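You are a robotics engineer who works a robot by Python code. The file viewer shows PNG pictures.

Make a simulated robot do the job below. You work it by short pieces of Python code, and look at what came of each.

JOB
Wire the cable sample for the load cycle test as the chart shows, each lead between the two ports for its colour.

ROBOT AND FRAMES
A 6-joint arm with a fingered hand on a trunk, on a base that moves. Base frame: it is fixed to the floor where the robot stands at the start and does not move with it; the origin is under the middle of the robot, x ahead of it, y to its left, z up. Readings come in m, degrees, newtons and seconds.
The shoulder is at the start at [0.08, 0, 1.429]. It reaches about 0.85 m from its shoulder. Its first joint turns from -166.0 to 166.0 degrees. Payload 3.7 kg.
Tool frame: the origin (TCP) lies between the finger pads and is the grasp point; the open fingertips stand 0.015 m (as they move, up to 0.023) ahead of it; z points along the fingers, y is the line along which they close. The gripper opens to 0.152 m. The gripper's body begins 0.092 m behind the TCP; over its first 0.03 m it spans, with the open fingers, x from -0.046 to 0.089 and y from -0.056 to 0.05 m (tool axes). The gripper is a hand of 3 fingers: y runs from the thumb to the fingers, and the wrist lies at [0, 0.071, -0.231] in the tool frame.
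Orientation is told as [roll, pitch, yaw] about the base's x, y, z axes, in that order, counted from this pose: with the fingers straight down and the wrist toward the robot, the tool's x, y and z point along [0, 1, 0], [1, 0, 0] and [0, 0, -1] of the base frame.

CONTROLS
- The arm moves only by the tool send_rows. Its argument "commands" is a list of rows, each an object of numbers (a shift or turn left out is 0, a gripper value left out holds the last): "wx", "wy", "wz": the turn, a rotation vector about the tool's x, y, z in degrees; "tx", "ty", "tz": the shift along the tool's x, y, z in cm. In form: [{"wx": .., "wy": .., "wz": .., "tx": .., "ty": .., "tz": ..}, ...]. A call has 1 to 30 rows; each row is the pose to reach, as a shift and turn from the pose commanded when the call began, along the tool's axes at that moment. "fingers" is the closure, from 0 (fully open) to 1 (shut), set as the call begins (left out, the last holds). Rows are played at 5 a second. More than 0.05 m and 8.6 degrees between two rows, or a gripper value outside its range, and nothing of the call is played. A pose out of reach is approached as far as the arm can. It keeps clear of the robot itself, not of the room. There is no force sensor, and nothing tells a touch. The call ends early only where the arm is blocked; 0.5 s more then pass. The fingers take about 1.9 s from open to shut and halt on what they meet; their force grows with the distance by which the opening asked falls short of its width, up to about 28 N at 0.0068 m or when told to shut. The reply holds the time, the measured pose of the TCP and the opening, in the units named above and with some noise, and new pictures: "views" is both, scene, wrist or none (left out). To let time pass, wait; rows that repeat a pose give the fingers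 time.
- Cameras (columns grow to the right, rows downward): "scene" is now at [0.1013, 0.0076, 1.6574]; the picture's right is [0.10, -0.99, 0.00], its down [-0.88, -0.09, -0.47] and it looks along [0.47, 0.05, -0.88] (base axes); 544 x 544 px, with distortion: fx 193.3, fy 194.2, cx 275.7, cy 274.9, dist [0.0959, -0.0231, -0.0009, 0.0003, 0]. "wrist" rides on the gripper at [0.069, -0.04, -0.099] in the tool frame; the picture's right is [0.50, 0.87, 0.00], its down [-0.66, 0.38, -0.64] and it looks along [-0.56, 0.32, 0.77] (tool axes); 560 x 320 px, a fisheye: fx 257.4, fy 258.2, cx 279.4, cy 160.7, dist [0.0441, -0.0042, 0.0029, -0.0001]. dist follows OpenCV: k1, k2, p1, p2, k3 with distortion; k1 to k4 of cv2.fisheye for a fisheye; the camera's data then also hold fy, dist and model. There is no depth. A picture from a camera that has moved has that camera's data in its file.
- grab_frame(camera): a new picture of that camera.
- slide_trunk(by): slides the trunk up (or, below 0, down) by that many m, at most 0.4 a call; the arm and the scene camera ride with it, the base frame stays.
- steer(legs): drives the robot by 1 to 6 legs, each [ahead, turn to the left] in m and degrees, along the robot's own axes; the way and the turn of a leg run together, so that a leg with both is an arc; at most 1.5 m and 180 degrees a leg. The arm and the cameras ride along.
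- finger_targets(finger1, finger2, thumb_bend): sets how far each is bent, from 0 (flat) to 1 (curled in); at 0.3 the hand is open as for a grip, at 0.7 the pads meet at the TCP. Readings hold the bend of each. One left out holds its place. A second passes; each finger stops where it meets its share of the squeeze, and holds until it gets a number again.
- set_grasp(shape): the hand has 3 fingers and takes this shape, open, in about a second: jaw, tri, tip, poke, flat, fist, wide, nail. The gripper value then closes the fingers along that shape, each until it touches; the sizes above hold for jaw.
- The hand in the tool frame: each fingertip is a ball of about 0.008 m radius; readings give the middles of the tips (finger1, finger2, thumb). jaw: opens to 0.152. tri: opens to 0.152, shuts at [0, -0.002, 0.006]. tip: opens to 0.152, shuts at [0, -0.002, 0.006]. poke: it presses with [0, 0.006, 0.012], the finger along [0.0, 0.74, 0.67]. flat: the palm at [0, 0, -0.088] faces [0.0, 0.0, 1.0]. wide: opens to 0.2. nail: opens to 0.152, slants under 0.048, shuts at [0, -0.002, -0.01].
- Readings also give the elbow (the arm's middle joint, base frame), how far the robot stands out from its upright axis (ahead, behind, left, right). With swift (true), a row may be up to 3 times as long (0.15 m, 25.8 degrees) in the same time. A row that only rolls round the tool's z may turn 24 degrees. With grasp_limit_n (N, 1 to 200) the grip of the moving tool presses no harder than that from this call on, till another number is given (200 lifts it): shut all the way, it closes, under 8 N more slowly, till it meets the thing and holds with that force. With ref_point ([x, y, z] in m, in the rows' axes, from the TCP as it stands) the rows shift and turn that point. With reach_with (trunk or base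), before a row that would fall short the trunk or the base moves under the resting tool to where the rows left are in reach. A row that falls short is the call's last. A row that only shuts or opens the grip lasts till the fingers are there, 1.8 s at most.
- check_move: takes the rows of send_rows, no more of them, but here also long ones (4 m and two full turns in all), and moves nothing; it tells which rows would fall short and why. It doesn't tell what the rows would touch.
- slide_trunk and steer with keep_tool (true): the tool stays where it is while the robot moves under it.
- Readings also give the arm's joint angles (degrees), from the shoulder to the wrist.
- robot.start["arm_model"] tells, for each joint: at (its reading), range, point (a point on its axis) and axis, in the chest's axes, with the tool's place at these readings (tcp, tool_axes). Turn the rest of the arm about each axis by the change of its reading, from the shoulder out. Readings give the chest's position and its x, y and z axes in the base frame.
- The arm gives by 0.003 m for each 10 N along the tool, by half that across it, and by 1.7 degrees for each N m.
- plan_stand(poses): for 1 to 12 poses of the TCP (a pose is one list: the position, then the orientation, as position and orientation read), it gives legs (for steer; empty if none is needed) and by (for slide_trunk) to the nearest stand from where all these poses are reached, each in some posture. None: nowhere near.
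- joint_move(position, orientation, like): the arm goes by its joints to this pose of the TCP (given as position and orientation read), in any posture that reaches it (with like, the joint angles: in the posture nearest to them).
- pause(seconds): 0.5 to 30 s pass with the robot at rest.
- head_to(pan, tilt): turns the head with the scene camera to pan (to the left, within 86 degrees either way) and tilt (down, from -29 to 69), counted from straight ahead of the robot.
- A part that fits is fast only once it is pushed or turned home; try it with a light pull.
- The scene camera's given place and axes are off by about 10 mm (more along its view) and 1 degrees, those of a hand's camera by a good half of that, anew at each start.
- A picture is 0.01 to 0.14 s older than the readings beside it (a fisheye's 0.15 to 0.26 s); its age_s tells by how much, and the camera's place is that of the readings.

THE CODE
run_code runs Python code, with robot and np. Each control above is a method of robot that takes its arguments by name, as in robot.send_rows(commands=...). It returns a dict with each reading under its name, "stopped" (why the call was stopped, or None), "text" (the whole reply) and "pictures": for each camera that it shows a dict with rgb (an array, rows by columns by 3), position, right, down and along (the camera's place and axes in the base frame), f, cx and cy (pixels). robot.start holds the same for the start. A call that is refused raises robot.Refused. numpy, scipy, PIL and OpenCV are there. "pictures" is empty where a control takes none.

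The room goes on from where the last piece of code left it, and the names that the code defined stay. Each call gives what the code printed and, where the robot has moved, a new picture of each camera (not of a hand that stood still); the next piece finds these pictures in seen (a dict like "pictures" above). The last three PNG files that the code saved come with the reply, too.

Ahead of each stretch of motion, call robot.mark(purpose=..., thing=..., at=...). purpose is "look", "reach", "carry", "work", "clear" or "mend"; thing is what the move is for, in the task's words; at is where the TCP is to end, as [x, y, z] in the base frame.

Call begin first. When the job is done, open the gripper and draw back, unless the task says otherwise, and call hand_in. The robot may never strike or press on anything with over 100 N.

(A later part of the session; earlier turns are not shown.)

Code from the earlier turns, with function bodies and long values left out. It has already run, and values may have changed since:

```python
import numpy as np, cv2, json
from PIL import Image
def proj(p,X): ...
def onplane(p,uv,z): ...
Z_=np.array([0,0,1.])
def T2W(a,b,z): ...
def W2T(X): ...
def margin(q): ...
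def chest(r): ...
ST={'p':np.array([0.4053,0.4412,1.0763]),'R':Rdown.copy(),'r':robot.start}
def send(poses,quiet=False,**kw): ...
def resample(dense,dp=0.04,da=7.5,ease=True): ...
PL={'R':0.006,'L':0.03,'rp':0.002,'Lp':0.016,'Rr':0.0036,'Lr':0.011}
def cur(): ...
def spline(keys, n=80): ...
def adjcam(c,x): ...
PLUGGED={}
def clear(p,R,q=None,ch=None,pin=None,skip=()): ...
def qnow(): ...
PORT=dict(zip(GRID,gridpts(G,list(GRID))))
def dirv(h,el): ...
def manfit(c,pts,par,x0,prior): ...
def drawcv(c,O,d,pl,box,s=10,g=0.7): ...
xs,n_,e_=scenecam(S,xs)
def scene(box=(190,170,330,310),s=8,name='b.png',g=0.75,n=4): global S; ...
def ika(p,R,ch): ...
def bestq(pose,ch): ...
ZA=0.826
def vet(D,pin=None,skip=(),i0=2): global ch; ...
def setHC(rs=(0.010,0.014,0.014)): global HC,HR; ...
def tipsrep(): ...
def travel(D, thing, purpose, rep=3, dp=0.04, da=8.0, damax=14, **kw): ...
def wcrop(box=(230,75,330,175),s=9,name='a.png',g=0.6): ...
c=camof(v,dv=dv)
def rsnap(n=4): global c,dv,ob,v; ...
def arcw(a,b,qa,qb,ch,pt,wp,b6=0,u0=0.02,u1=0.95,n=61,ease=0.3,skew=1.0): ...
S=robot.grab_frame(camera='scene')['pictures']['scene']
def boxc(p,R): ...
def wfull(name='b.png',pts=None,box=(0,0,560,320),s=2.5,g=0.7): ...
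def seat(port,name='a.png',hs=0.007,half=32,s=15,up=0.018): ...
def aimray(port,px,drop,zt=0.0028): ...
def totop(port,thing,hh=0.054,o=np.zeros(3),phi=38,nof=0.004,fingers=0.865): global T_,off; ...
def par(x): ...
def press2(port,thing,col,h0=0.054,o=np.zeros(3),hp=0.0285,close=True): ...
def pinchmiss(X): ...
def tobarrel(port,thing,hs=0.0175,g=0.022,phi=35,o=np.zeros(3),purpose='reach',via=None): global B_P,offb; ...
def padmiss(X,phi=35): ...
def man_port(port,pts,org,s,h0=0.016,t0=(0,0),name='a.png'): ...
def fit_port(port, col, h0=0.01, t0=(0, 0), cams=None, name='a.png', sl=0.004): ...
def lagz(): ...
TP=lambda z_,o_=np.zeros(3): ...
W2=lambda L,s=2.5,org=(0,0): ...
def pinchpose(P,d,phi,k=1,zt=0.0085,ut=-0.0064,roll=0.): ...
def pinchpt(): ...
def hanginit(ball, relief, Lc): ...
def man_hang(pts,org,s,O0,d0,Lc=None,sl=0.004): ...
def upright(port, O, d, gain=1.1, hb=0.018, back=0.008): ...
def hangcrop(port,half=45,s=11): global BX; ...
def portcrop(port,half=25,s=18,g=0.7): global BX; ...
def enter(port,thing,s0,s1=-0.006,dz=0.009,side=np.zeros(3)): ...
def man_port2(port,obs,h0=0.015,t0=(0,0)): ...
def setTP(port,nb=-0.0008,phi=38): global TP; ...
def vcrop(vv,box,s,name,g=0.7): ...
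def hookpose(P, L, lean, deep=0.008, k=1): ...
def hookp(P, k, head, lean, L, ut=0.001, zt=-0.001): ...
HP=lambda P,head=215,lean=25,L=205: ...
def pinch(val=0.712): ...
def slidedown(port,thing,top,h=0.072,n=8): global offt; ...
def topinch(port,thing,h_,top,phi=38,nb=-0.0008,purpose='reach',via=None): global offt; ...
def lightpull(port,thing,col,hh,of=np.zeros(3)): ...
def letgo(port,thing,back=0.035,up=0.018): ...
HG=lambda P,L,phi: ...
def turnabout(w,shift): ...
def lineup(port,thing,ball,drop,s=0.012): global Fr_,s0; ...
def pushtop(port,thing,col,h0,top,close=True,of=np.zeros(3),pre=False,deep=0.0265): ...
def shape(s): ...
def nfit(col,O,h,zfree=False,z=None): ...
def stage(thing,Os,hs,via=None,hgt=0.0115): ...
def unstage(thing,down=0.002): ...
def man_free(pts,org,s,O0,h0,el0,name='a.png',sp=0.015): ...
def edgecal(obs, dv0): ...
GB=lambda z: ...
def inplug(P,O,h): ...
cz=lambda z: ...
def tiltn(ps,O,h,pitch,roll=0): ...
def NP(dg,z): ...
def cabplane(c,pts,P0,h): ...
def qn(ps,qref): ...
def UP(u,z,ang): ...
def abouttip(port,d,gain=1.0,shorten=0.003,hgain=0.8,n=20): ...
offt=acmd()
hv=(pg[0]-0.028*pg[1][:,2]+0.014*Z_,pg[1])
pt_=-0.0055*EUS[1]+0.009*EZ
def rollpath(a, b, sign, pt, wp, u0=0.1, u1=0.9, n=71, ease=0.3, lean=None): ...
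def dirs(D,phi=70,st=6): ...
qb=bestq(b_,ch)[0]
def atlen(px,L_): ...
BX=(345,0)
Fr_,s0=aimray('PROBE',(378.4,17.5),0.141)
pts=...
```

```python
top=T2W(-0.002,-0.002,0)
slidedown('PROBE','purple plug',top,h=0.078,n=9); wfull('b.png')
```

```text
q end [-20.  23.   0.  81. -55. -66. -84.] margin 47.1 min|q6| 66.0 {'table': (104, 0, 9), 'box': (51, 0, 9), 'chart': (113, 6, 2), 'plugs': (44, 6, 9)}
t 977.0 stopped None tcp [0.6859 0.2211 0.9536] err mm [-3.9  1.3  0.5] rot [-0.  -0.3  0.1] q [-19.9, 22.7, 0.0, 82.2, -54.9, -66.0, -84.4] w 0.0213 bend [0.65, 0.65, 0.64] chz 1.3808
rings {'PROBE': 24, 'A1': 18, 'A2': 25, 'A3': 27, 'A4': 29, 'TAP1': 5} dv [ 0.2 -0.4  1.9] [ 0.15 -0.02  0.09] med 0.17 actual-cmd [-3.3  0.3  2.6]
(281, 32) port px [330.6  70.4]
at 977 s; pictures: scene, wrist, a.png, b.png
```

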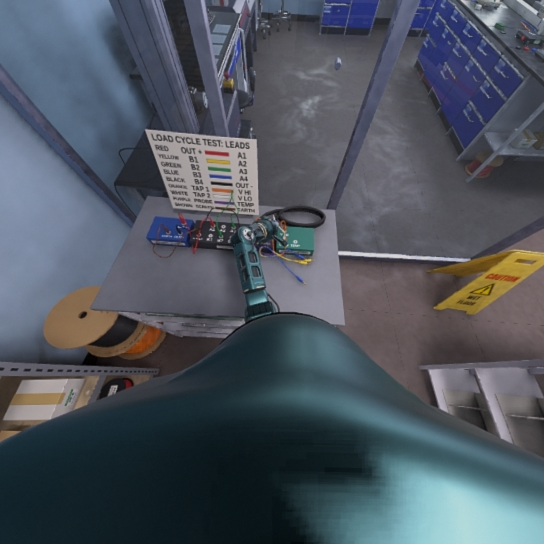

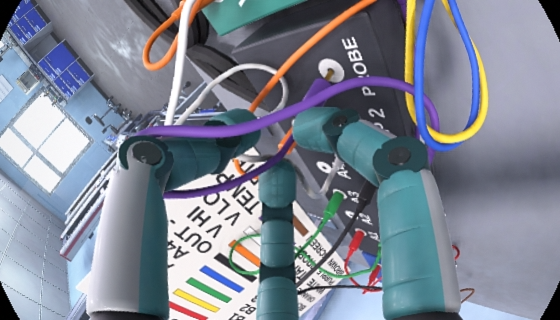

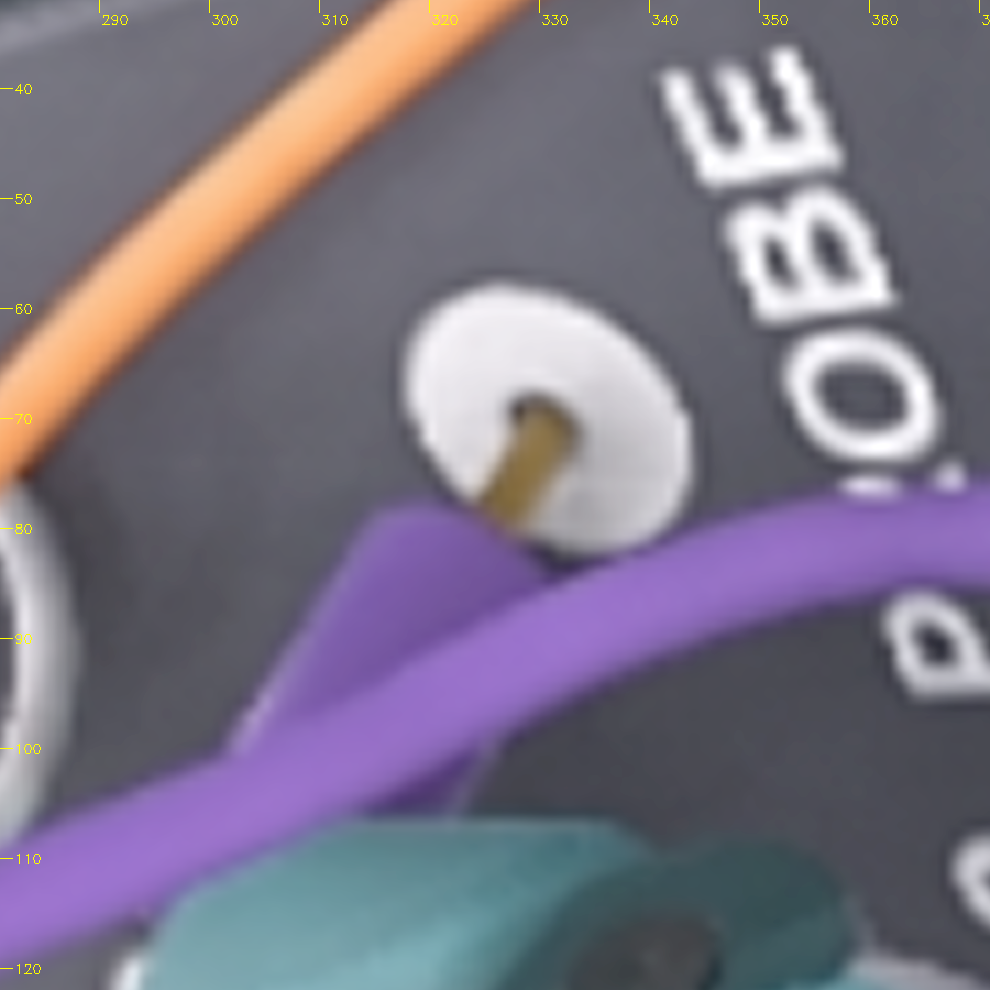

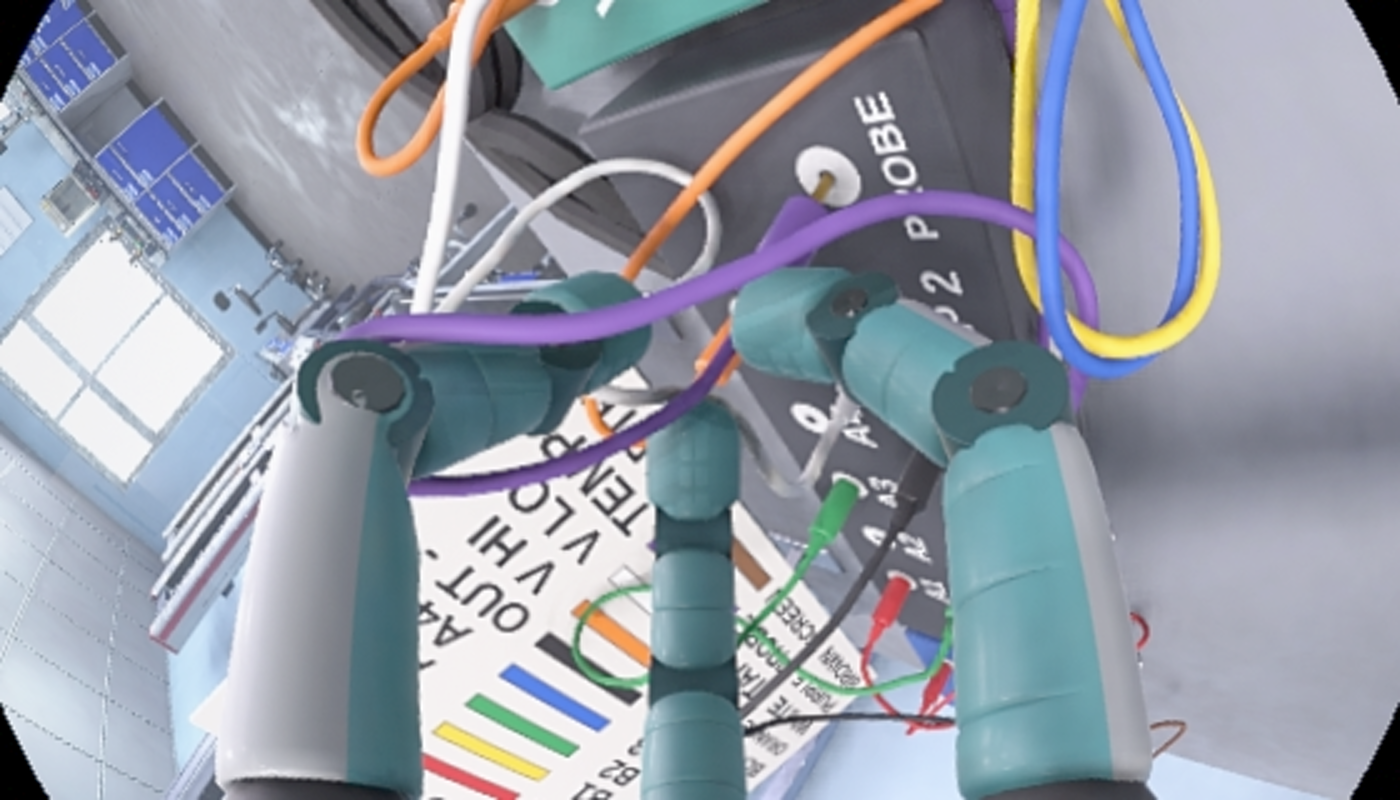

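```python
pts={'side':[(360,535),(300,630),(230,742),(497,745),(455,812)],'front':[(385,512),(425,505),(470,515),(520,545),(550,575)],'pin':[(487,492),(510,445),(528,530),(560,470)]}
O,d=man_port('PROBE',pts,BX,11,h0=0.0146)
```

```text
manfit [19.  -8.1 -1.1 -0.1  0.5] sd [1.7 2.6 2.3 0.4 0.2] rms 0.36
at 977 s; pictures: a.png
```

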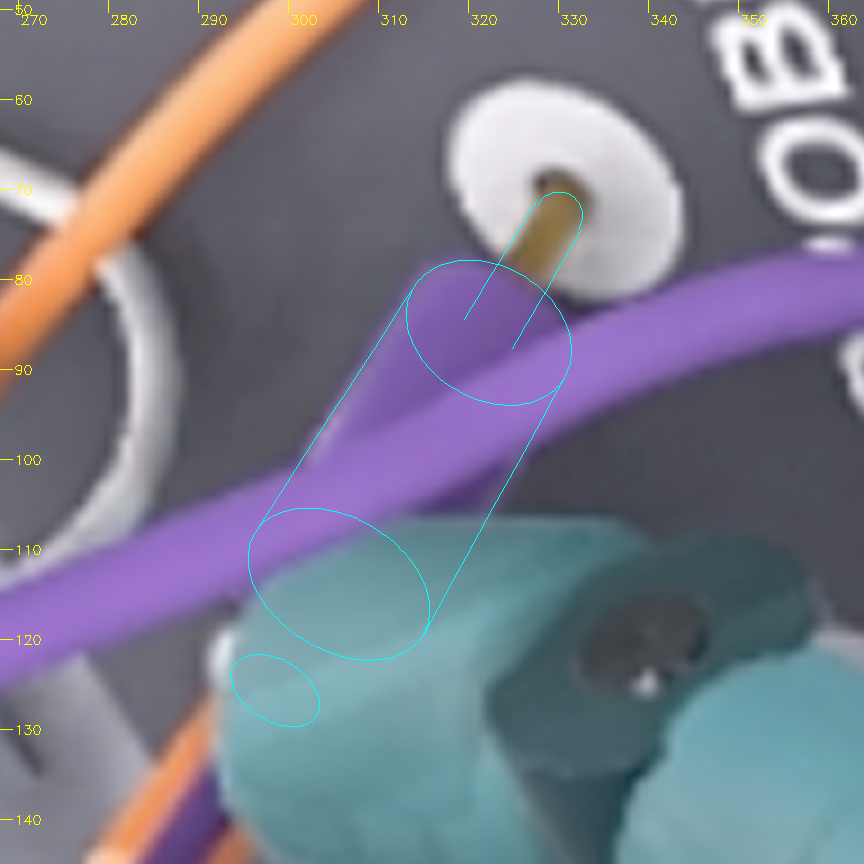

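```python
def man_port_h(port,pts,org,s,h,name='a.png',t0=(0,0)):
    P={k:[(org[0]+q[0]/s,org[1]+q[1]/s) for q in pts[k]] for k in pts}
    def par(x):
        d=T2W(-np.tan(np.radians(x[1]*1000)),-np.tan(np.radians(x[2]*1000)),-1.); d/=np.linalg.norm(d); return PORT[port]+np.r_[x[3:5],0]-x[0]*d,d,PL
    x0=np.array([h,t0[0]/1000,t0[1]/1000,0,0]); x=manfit(c,P,par,x0,lambda x:(x-x0)/[0.0002,0.015,0.015,0.0004,0.0004]); O,d,_=par(x)
    u=proj(c,O-0.012*d)[0].round().astype(int); Image.fromarray(drawcv(c,O,d,PL,np.array([u[0]-48,u[1]-48,u[0]+48,u[1]+48]),9)).save(name); return O,d
O,d=man_port_h('PROBE',pts,BX,11,0.0146); print(W2T(O-0.0383*d-PORT['PROBE'])); wcrop((250,95,320,175),12,'b.png')
```

```text
manfit [14.7 -0.2  5.8 -0.1  0.6] sd [0.2 1.1 1.  0.4 0.2] rms 0.45
[-0.0005  0.0058  0.0527]
at 977 s; pictures: a.png, b.png
```

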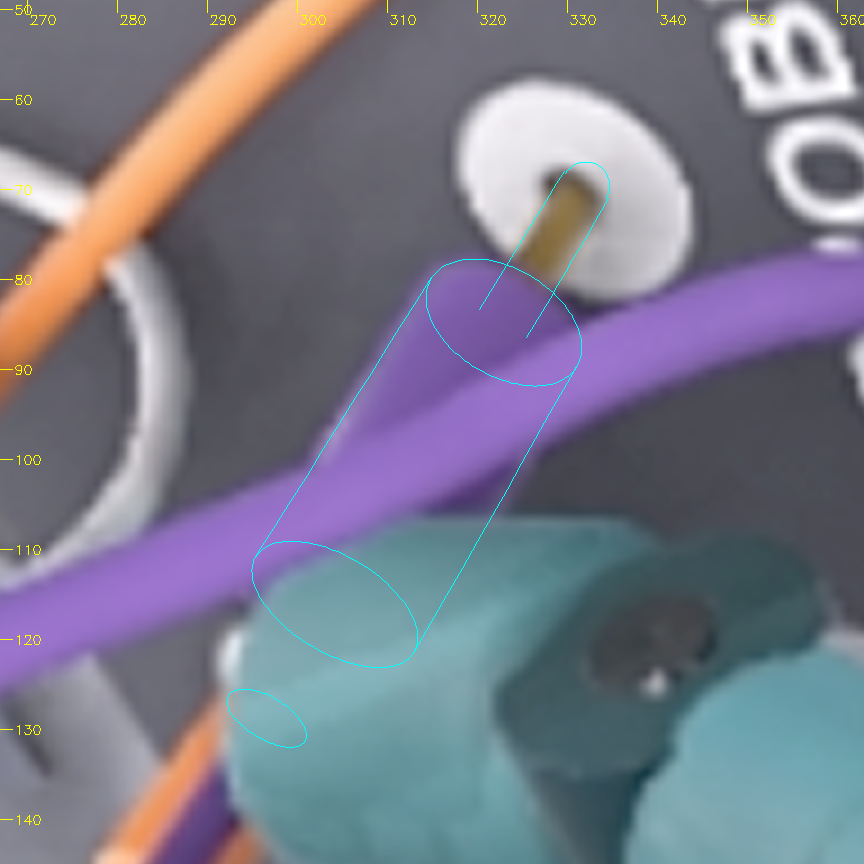

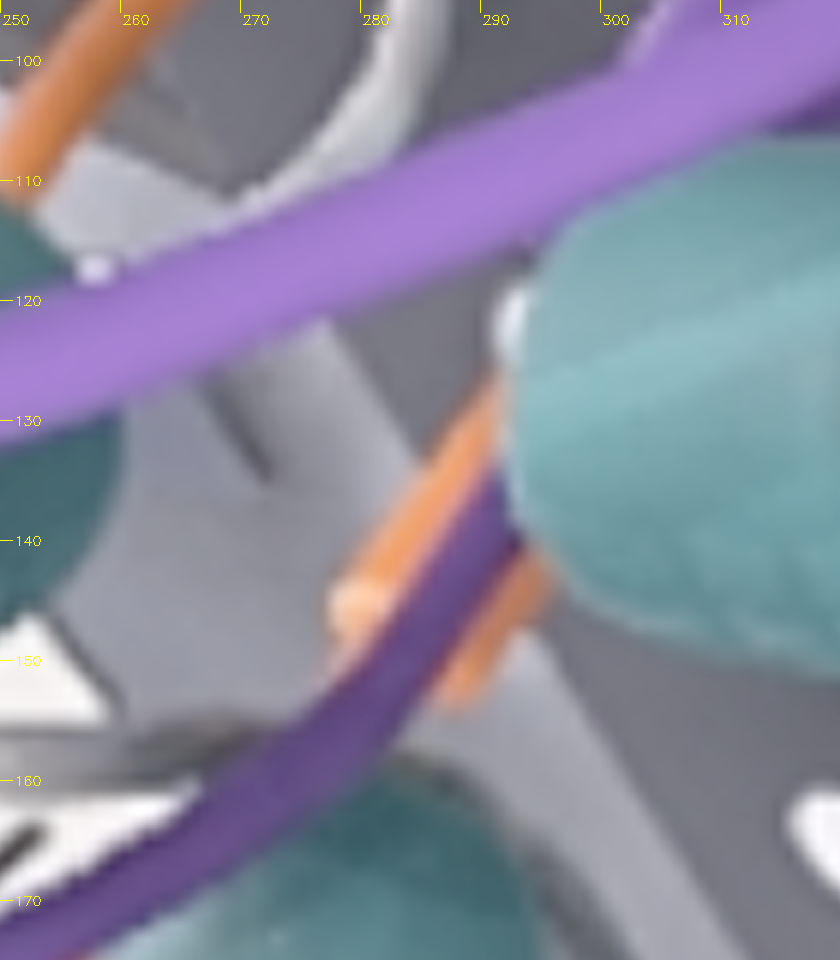

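```python
top=T2W(-0.0015,0.004,0); h_=0.0558
topinch('PROBE','purple plug',h_,top); wfull('b.png',box=(200,60,380,200),s=6)
```

```text
q end [-20.  24.   0.  71. -59. -61. -75.] margin 49.3 min|q6| 61.0 {'table': (60, 0, 80), 'box': (7, 0, 80), 'chart': (115, 8, 80), 'plugs': (12, 8, 80)}
t 978.2 stopped None tcp [0.6848 0.2257 0.9314] err mm [-4.8 -0.3  0.5] rot [-0.  -0.3  0.1] q [-20.7, 22.6, 0.0, 77.7, -57.1, -63.9, -79.6] w 0.021 bend [0.65, 0.65, 0.64] chz 1.3808
rings {'B2': 9, 'B3': 21, 'B4': 27, 'PROBE': 33, 'A1': 17, 'A2': 19, 'A3': 27, 'A4': 24, 'TAP1': 7, 'VHI': 9} dv [ 1.3 -1.   1.1] [ 0.06 -0.09  0.13] med 0.15 actual-cmd [-3.6 -0.4  1.7]
offset error [-0.3 -0.6 -0.3]
point from the pads (side,n,down) mm [-0.5 -1.1 -0.3] px of pads [266.9 152.1] px of point [265.8 153. ]
at 978 s; pictures: scene, wrist, a.png, b.png
```

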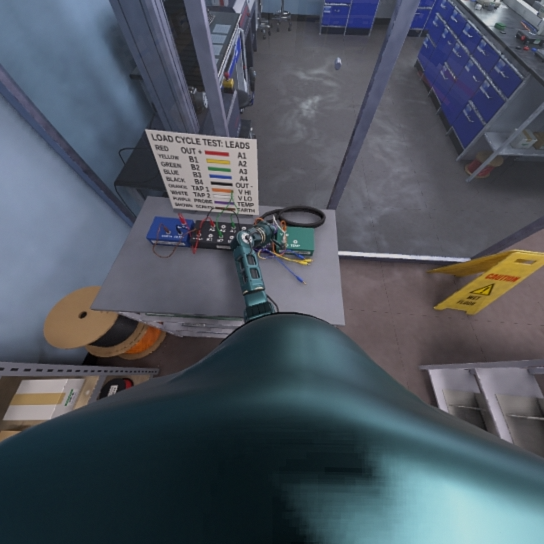

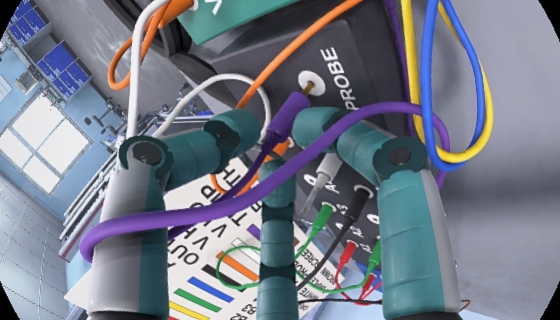

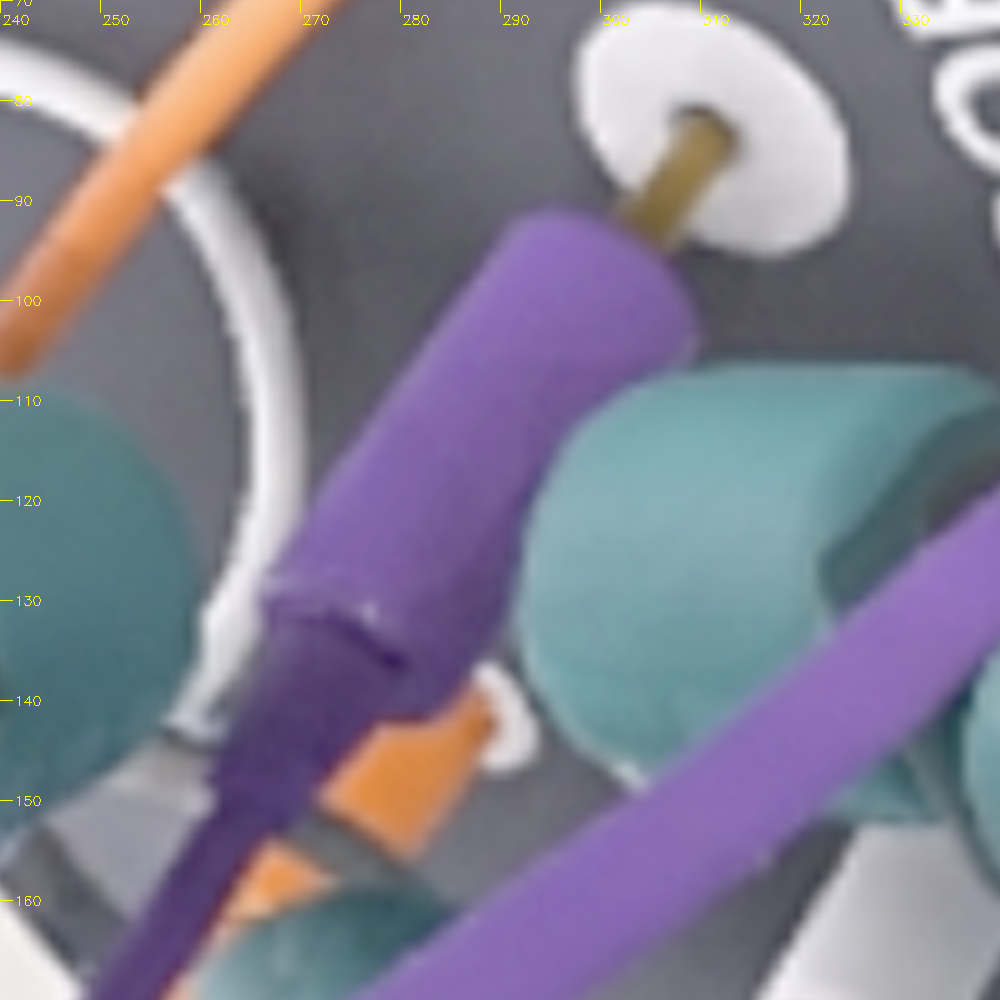

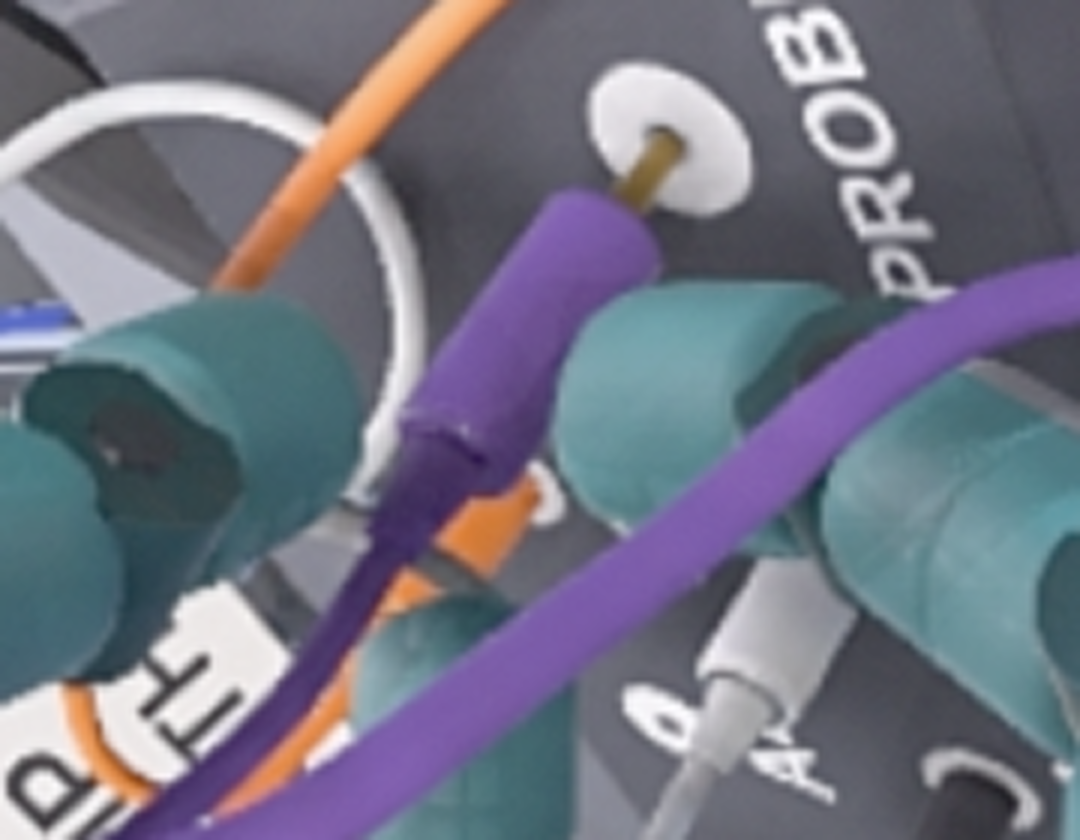

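```python
pts={'side':[(490,252),(400,378),(300,520),(500,620),(470,675)],'front':[(525,213),(570,208),(630,235),(685,295),(700,340)],'back':[(258,597),(290,575),(350,595),(410,650),(440,705)],'pin':[(620,205),(660,150),(675,240),(715,180)],'rel':[(210,785),(295,825)]}
O,d=man_port('PROBE',pts,(240,70),10,h0=0.0146); print(W2T(O-0.0383*d-PORT['PROBE'])); pinchmiss(O-0.0413*d)
```

```text
manfit [14.5  3.7  5.9 -0.8 -0. ] sd [0.4 0.9 0.7 0.3 0.1] rms 0.43
[0.0027 0.005  0.0524]
point from the pads (side,n,down) mm [-1.7 -5.5  0.2] px of pads [266.9 152.1] px of point [262.1 153.2]
at 978 s; pictures: a.png
```

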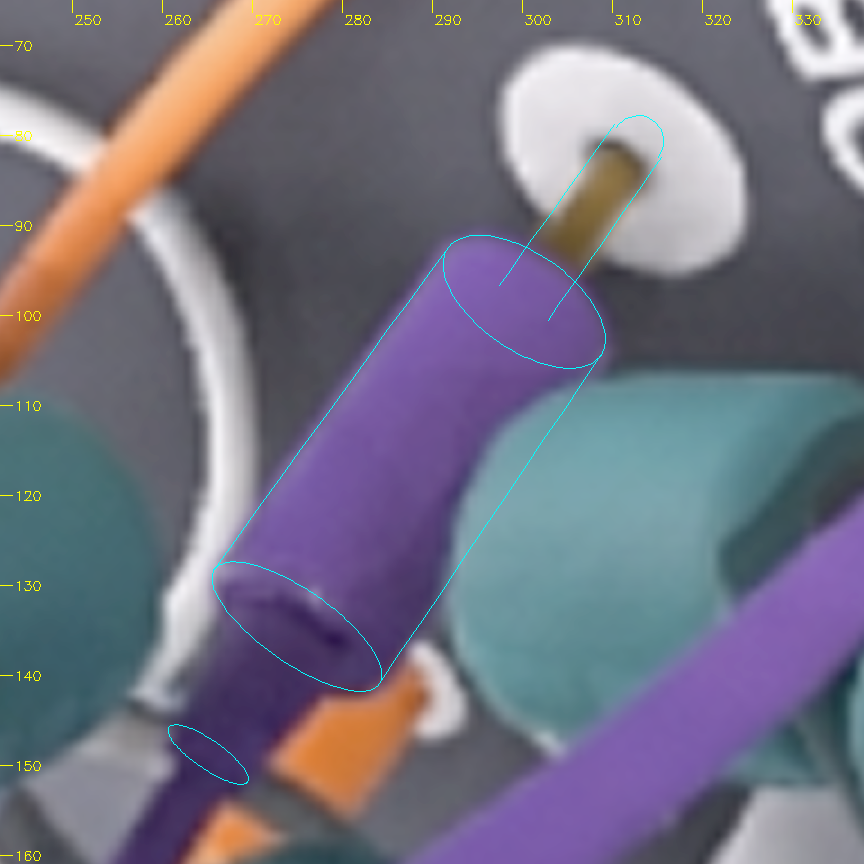

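```python
top=T2W(0.002,0.0045,0); h_=0.0553; offt[2]=0.003; setTP('PROBE',-0.0008,38)
print(pushtop('PROBE','purple plug','purple',h_,top,pre=True)); print(PLUGGED)
```

```text
t 980.2 stopped None tcp [0.6875 0.2266 0.9308] err mm [-5.9 -0.6  1.4] rot [-0.  -0.3 -0.1] q [-20.6, 23.2, 0.0, 76.2, -57.4, -63.4, -79.0] w 0.0094 bend [0.65, 0.68, 0.7] chz 1.3808
tips r,z [(0.0193, 0.0064), (0.0102, 0.0074), (0.0098, 0.0069)]
tips [[16.8, 9.5, 6.4], [-8.5, 5.6, 7.4], [0.1, -9.8, 6.9]] gap 17.6
t 982.3 stopped None tcp [0.6879 0.223  0.9163] err mm [-2.7  0.3  6.2] rot [ 0.2 -1.   0.1] q [-20.2, 22.7, 0.0, 73.6, -59.0, -61.0, -75.5] w 0.01 bend [0.65, 0.68, 0.7] chz 1.3802
tips [[16.8, 9.5, 6.4], [-8.5, 5.6, 7.4], [0.1, -9.8, 6.9]] gap 17.6
lag 4.8
t 983.9 stopped None tcp [0.687  0.2219 0.9106] err mm [-2.4 -0.7 10. ] rot [ 0.2 -1.5  0.1] q [-20.1, 22.5, 0.0, 72.4, -59.9, -60.2, -73.9] w 0.0091 bend [0.65, 0.68, 0.7] chz 1.3802
tips [[16.8, 9.5, 6.4], [-11.1, 5.9, 7.1], [0.1, -9.2, 6.9]] gap 18.8
lag 8.6
rings {'B2': 12, 'B3': 31, 'B4': 28, 'TAP2': 20, 'PROBE': 15, 'A1': 15, 'A2': 16, 'A3': 27, 'VHI': 12} dv [ 0.3 -0.4  0.1] [ 0.24 -0.11  0.28] med 0.14 actual-cmd [-0.9 -1.2 11.2]
tip centres rel port [[-22.3, -1.8, 21.6], [-2.2, 9.7, 37.6], [-3.3, -9.0, 36.3]] pair mid [-2.7  0.3 37. ]
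t 985.4 stopped None tcp [0.6874 0.2223 0.9135] err mm [-4.  -0.3 -0.4] rot [ 0.1 -0.2  0.1] q [-19.9, 22.7, 0.0, 73.6, -58.3, -61.3, -76.5] w 0.0092 bend [0.65, 0.68, 0.7] chz 1.38
tips [[16.8, 9.5, 6.4], [-9.6, 5.7, 6.9], [0.2, -9.2, 7.5]] gap 17.8
rings {'B2': 11, 'B3': 30, 'B4': 28, 'TAP2': 19, 'PROBE': 16, 'A1': 16, 'A2': 20, 'A3': 25, 'VHI': 12} dv [ 1.  -0.1 -0.6] [ 0.32 -0.12  0.21] med 0.16 actual-cmd [-2.8 -1.1  0.7]
tip centres rel port [[-22.5, -1.7, 24.6], [-3.1, 8.9, 39.5], [-2.9, -8.9, 38.3]] pair mid [-3.  -0.  38.9]
rose by 1.1
True
{'OUT+': 'red', 'A1': 'red', 'SCREEN': 'brown', 'OUT-': 'black', 'EARTH': 'brown', 'A3': 'green', 'B2': 'green', 'B4': 'black', 'VLO': 'white', 'TAP1': 'orange', 'VHI': 'orange', 'TAP2': 'white', 'PROBE': 'purple'}
at 985 s; pictures: scene, wrist, b.png, a.png
```

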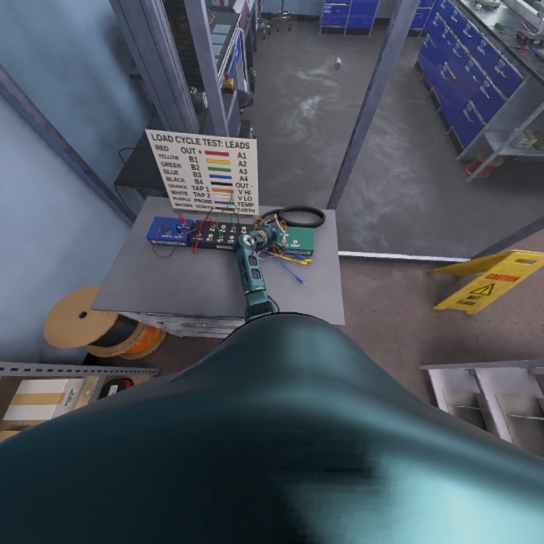

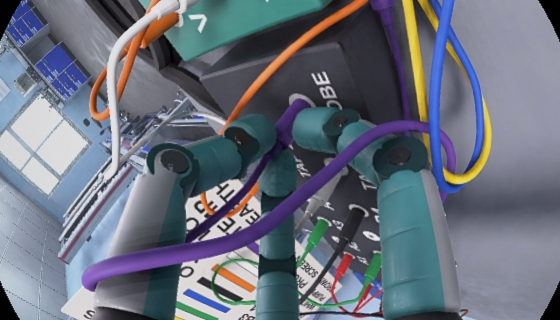

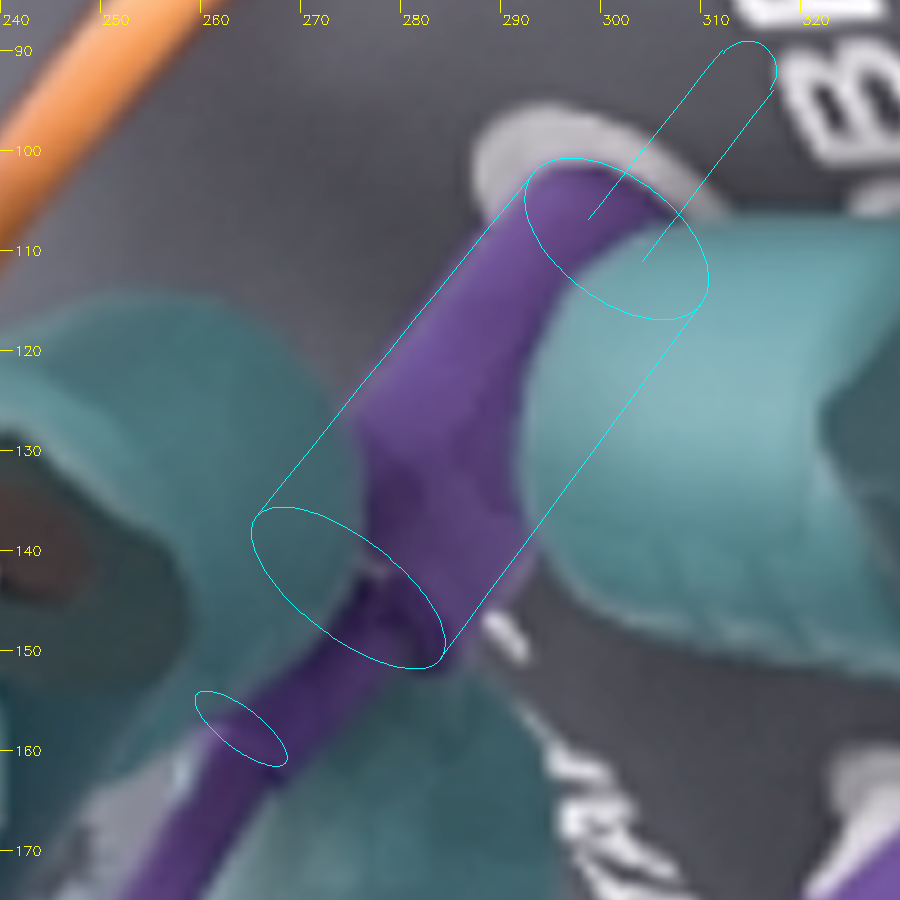

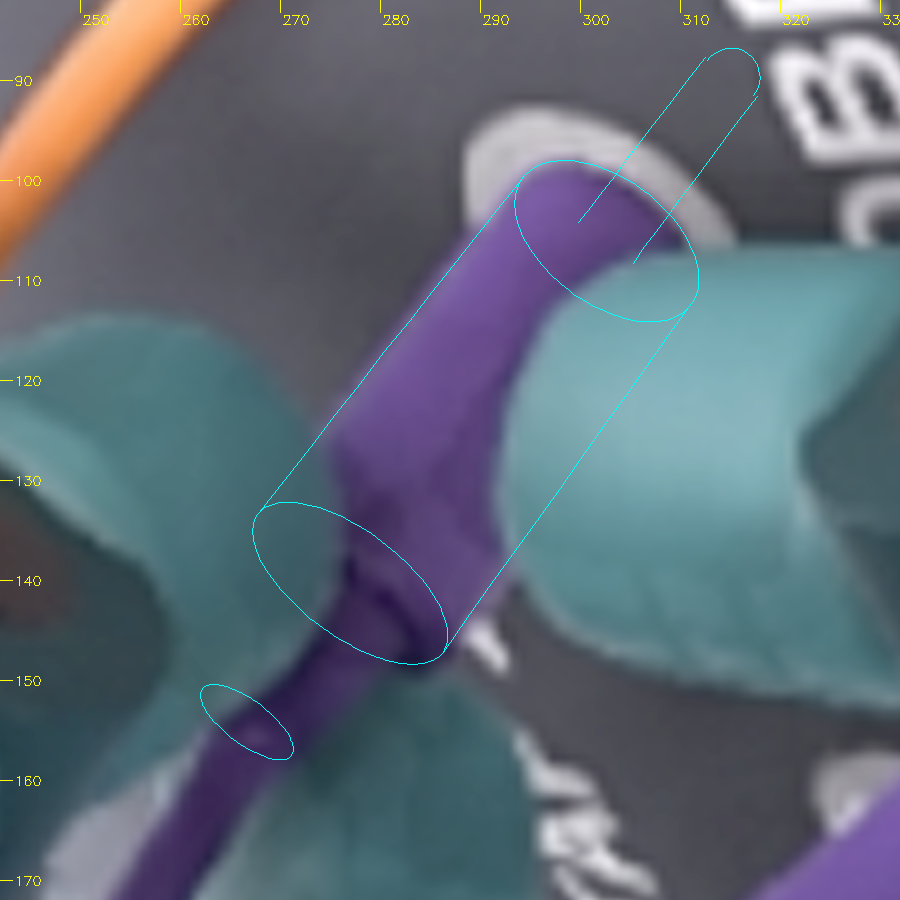

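```python
p0,R0_=cur(); a0=(p0-0.002*Z_,R0_)
keys=[a0,(p0+T2W(-0.012,0,0.02),R0_),(p0+T2W(-0.045,0.008,0.075),R0_),(p0+T2W(-0.10,0.012,0.105),R0_)]
D=spline(keys); setHC((0.018,0.018,0.018)); vet(D)
robot.mark(purpose='clear',thing='purple plug seated in PROBE',at=D[-1][0].tolist())
send([a0],quiet=True); send([a0,a0]+resample(D,dp=0.016)+[D[-1]],fingers=0.865); rsnap(4); wfull('b.png'); scene(box=(215,190,325,300),s=10,name='a.png',n=6); Sc=adjcam(S,xs)
```

```text
q end [-27.  13.   0. 112. -55. -84. -98.] margin 31.4 min|q6| 61.0 {'table': (65, 0, 2), 'box': (12, 0, 2), 'chart': (115, 8, 2), 'plugs': (3, 12, 2)}
t 989.1 stopped None tcp [0.5866 0.2332 1.0187] err mm [-4.8 -1.5 -0.2] rot [ 0.1 -0.2  0.2] q [-27.4, 12.3, 0.0, 113.3, -54.4, -83.5, -97.7] w 0.021 bend [0.65, 0.65, 0.64] chz 1.38
rings {'B2': 15, 'TAP2': 24, 'PROBE': 26, 'A4': 31, 'TAP1': 10} dv [ 3.2 -0.7  1.4] [-0.03 -0.04  0.06] med 0.1 actual-cmd [-0.7 -1.5  1.1]
at 989 s; pictures: scene, wrist, b.png, a.png
```

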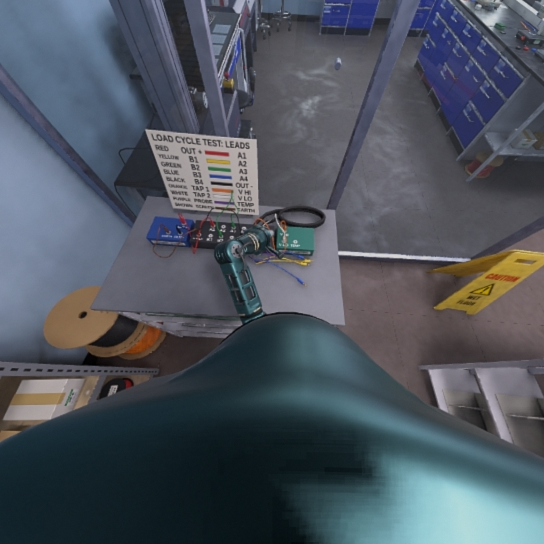

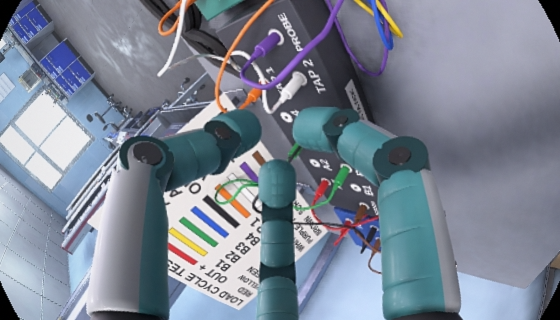

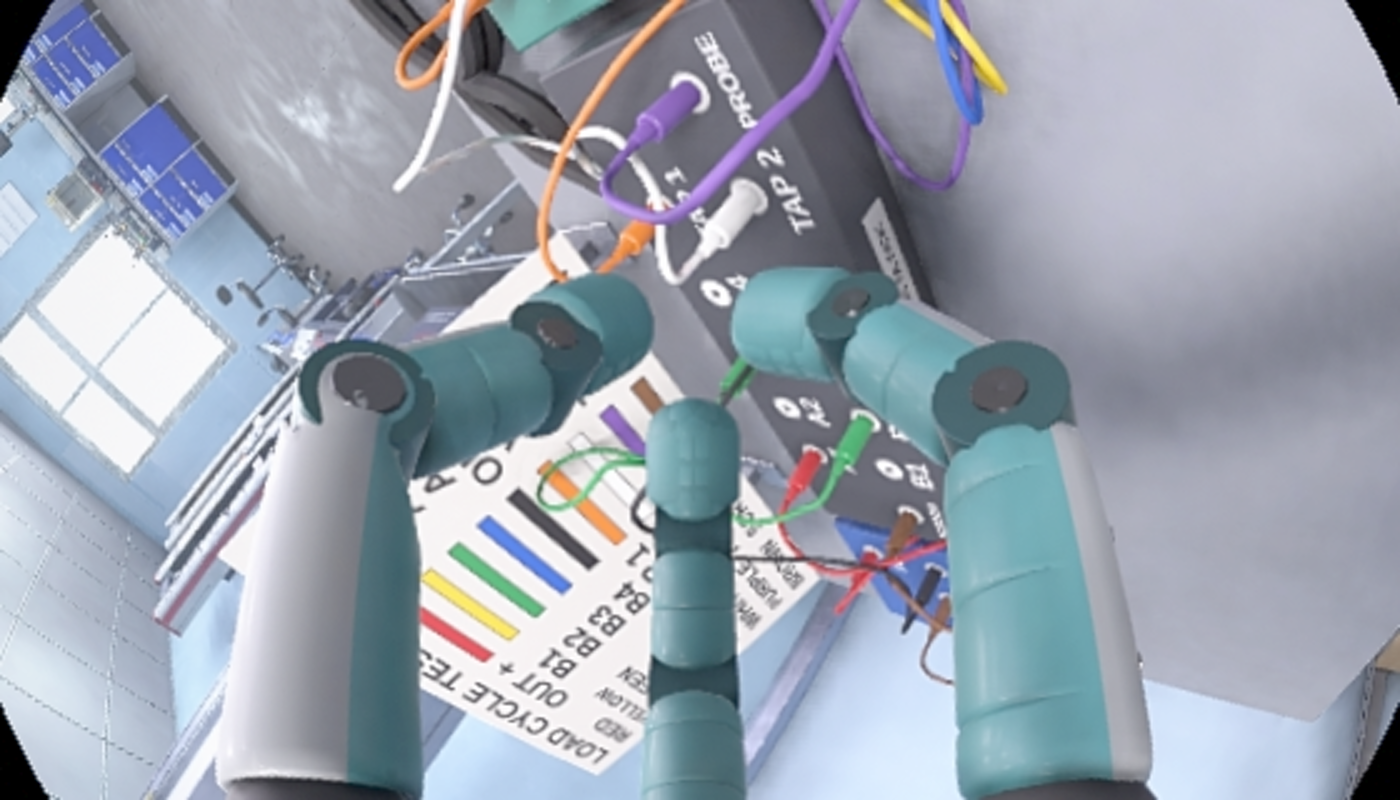

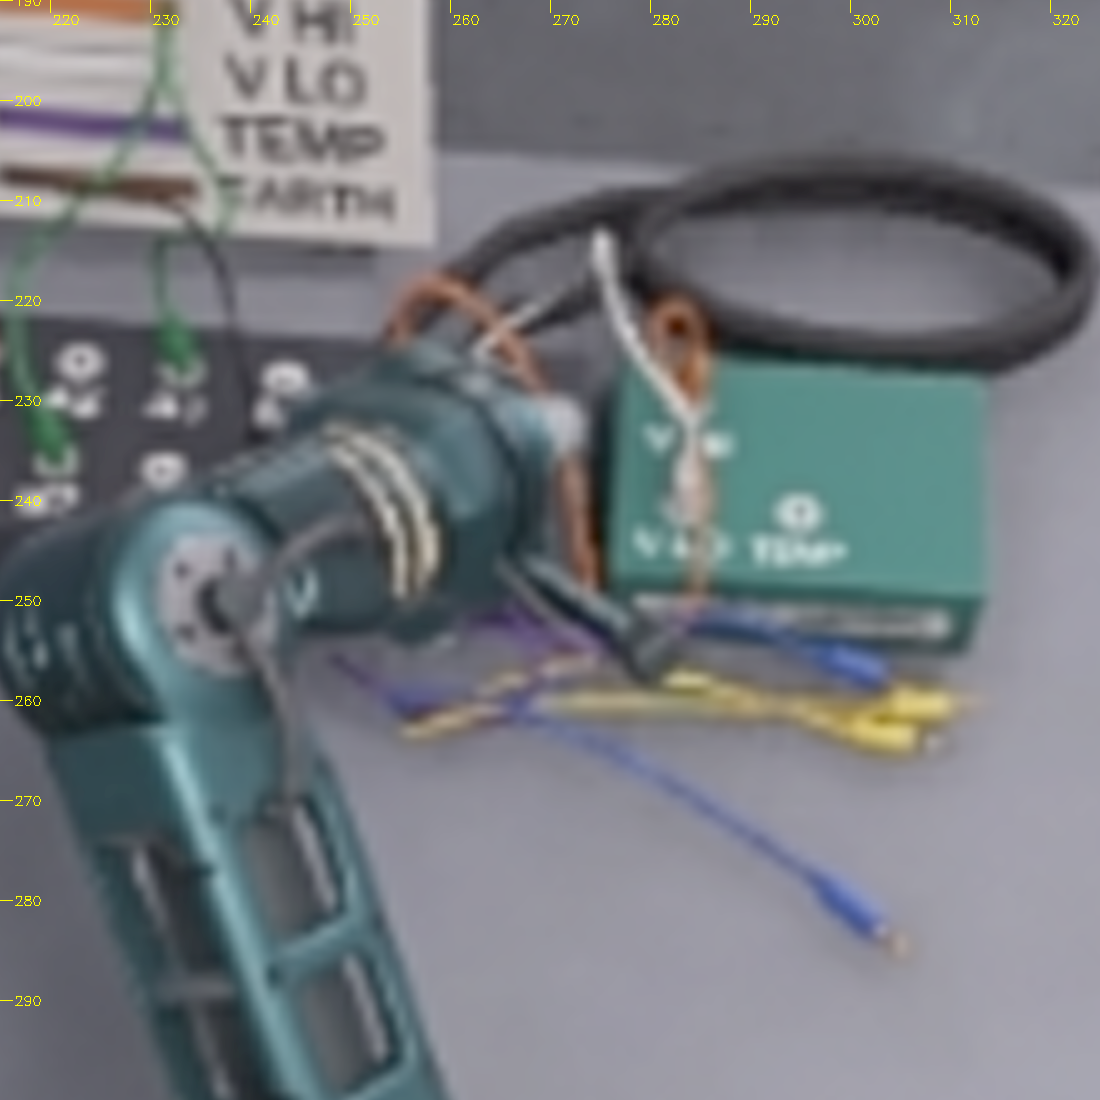

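```python
S_a=S; Sc_a=Sc
for nm,px in dict(b2tip=(304,258),b2back=(297.5,255.5),b1sh=(302.5,282.5),b1back=(297.5,278.5),y1sh=(310,260.3),y1back=(304,260),y2sh=(306.5,264),y2back=(300.5,263.3),U=(255.5,263.5)).items():
    print(nm,W2T(onplane(Sc,np.array([px],float),ZA)[0]).round(3))
ch=chest(ST['r'])
for h in (-80,-95,-110):
    for phi in (60,70,83):
        ps=pinchpose(T2W(0.635,0.12,0.85),dirv(h,-15),phi); print(h,phi,[(round(margin(q)),q.round().astype(int)[[3,4,5,6]].tolist()) for q in ika(*ps,ch)])
scene(box=(245,235,320,290),s=14,name='a.png',n=8)
```

```text
b2tip [0.642 0.031 0.826]
b2back [0.654 0.063 0.826]
b1sh [0.511 0.036 0.826]
b1back [0.529 0.059 0.826]
y1sh [0.632 0.002 0.826]
y1back [0.631 0.031 0.826]
y2sh [0.61  0.019 0.826]
y2back [0.611 0.047 0.826]
U [0.59  0.261 0.826]
-80 60 [(40, [67, 14, -64, 132]), (-9, [67, -166, 64, -48])]
-80 70 [(44, [64, 25, -66, 128]), (-11, [64, -155, 66, -52])]
-80 83 [(47, [54, 40, -68, 122]), (-13, [54, -140, 68, -58])]
-95 60 [(21, [66, 3, -61, 151]), (-13, [66, -177, 61, -29])]
-95 70 [(26, [67, 16, -61, 146]), (-6, [67, -164, 61, -34])]
-95 83 [(32, [63, 33, -62, 140]), (-7, [63, -147, 62, -41])]
-110 60 [(2, [62, -8, -60, 170]), (-8, [62, 172, 60, -10])]
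-110 70 [(6, [68, 4, -59, 166]), (-12, [68, -176, 59, -14])]
-110 83 [(13, [70, 21, -56, 159]), (-1, [70, -159, 56, -21])]
at 989 s; pictures: a.png
```

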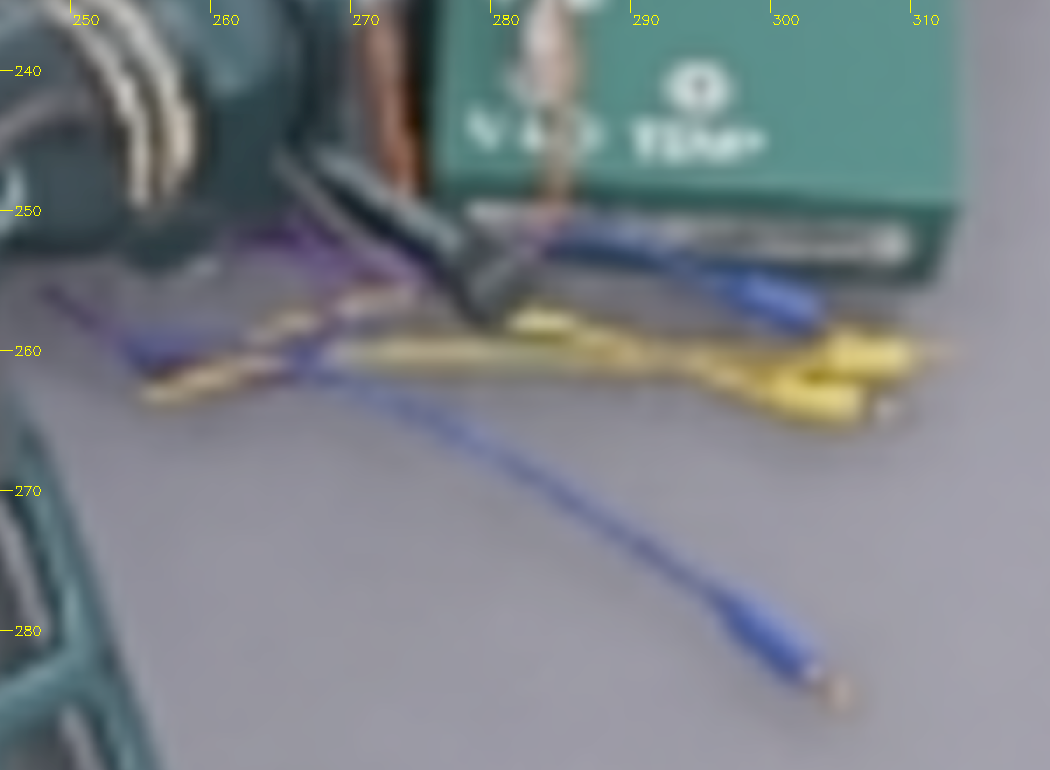

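```python
Pg=T2W(0.635,0.108,0.866)
for roll in (-20,0,20):
    ps=pinchpose(Pg,dirv(-98,-15),70,zt=0.0088,roll=roll); q,m=bestq(ps,ch); print(roll,W2T(ps[1][:,2]).round(2),round(m),q.round(),clear(*ps,q,ch))
hv=pinchpose(Pg+T2W(-0.02,0,0.045),dirv(-98,-15),70,zt=0.0088,roll=15); print(W2T(hv[1][:,2]).round(2))
qb=bestq(hv,ch)[0]; D=arcw(cur(),hv,qnow(),qb,ch,pt_,[(0.56,0.20,1.005),(0.56,0.14,0.965)],u0=0.0,u1=0.9); vet(D); dirs(D)
```

```text
Traceback (most recent call last):
  File "code680", line 3, in <module>
    ps=pinchpose(Pg,dirv(-98,-15),70,zt=0.0088,roll=roll); q,m=bestq(ps,ch); print(roll,W2T(ps[1][:,2]).round(2),round(m),q.round(),clear(*ps,q,ch))
                                                                                                                          ^^^^^^^
AttributeError: 'NoneType' object has no attribute 'round'
at 989 s; pictures: none, as the robot has not moved
```

```python
for roll in (-20,-10,0,10,20,30):
    ps=pinchpose(Pg,dirv(-98,-15),70,zt=0.0088,roll=roll); q,m=bestq(ps,ch); print(roll,W2T(ps[1][:,2]).round(2),round(m),None if q is None else (q.round(),clear(*ps,q,ch)))
```

```text
-20 [-0.33 -0.06 -0.94] -99 None
-10 [-0.17 -0.07 -0.98] 25 (array([  5.,  39.,   0.,  54.,  16., -68., 147.]), {'table': (33, 12), 'box': (-10, 13), 'chart': (181, 18), 'plugs': (0, 16)})
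0 [-0.01 -0.09 -1.  ] 23 (array([  4.,  29.,   0.,  70.,  14., -64., 149.]), {'table': (36, 6), 'box': (-10, 13), 'chart': (192, 16), 'plugs': (5, 16)})
10 [ 0.15 -0.11 -0.98] 21 (array([  3.,  22.,   0.,  80.,  12., -56., 151.]), {'table': (33, 6), 'box': (-9, 12), 'chart': (198, 16), 'plugs': (13, 16)})
20 [ 0.3  -0.15 -0.94] 19 (array([  2.,  15.,   0.,  86.,  10., -46., 153.]), {'table': (30, 6), 'box': (-9, 12), 'chart': (204, 16), 'plugs': (22, 16)})
30 [ 0.45 -0.18 -0.87] 15 (array([  1.,   9.,   0.,  88.,   5., -32., 157.]), {'table': (28, 6), 'box': (-8, 12), 'chart': (211, 16), 'plugs': (31, 15)})
at 989 s; pictures: none, as the robot has not moved
```

```python
hv=pinchpose(Pg+T2W(-0.02,0,0.042),dirv(-98,-15),70,zt=0.0088,roll=15)
qb=bestq(hv,ch)[0]; D=arcw(cur(),hv,qnow(),qb,ch,pt_,[(0.565,0.20,1.0),(0.565,0.14,0.96)],u0=0.0,u1=0.9); vet(D); dirs(D)
print([ (W2T(p+R@np.array([0.069,-0.04,-0.099]))).round(2).tolist() for p,R in D[::8]])
```

```text
q end [  3.  16.   0.  96.  10. -62. 154.] margin 16.4 min|q6| 62.0 {'table': (74, 6, 60), 'box': (33, 12, 60), 'chart': (215, 19, 44), 'plugs': (48, 14, 60)}
0 [0.601 0.235 1.015] dir -178 -58
6 [0.585 0.222 1.01 ] dir 136 -60
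12 [0.571 0.209 1.004] dir 99 -43
18 [0.562 0.193 0.996] dir 79 -15
24 [0.558 0.175 0.986] dir 61 16
30 [0.559 0.157 0.974] dir 32 43
36 [0.564 0.142 0.962] dir -21 50
42 [0.573 0.129 0.948] dir -62 32
48 [0.586 0.12  0.935] dir -83 7
54 [0.6   0.113 0.921] dir -98 -15
60 [0.615 0.107 0.908] dir -98 -15
[[0.5, 0.16, 1.07], [0.46, 0.15, 1.01], [0.44, 0.19, 0.94], [0.46, 0.25, 0.93], [0.52, 0.28, 0.98], [0.58, 0.23, 1.05], [0.62, 0.14, 1.07], [0.64, 0.07, 1.04]]
at 989 s; pictures: none, as the robot has not moved
```

```python
D=arcw(cur(),hv,qnow(),qb,ch,pt_,[(0.565,0.20,1.0),(0.565,0.14,0.96)],b6=-25,u0=0.0,u1=0.9); m_,c_=vet(D)
if m_>3 and travel(D,'blue lead','reach',rep=3,fingers=0.865): rsnap(4); wfull('b.png'); scene(box=(245,235,320,290),s=14,name='a.png',n=6); Sc=adjcam(S,xs)
```

```text
q end [  3.  16.   0.  96.  10. -62. 154.] margin 11.9 min|q6| 62.0 {'table': (74, 6, 60), 'box': (33, 12, 60), 'chart': (190, 19, 42), 'plugs': (48, 14, 60)}
t 997.6 stopped None tcp [0.608  0.1024 0.9147] err mm [-3.6 -0.5 -2.3] rot [ 0.3 -0.2  0.3] q [3.4, 15.1, 0.0, 96.6, 10.7, -61.1, 153.5] w 0.021 bend [0.65, 0.65, 0.64] chz 1.3797
rings {'B2': 12, 'B3': 14, 'B4': 18, 'TAP2': 23, 'PROBE': 20, 'VLO': 21, 'TEMP': 20, 'A3': 27, 'A4': 36, 'TAP1': 14, 'VHI': 19} dv [ 4.9 -0.7  1.4] [0.07 0.1  0.02] med 0.11 actual-cmd [ 1.5 -1.5 -0.6]
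at 998 s; pictures: scene, wrist, b.png, a.png
```

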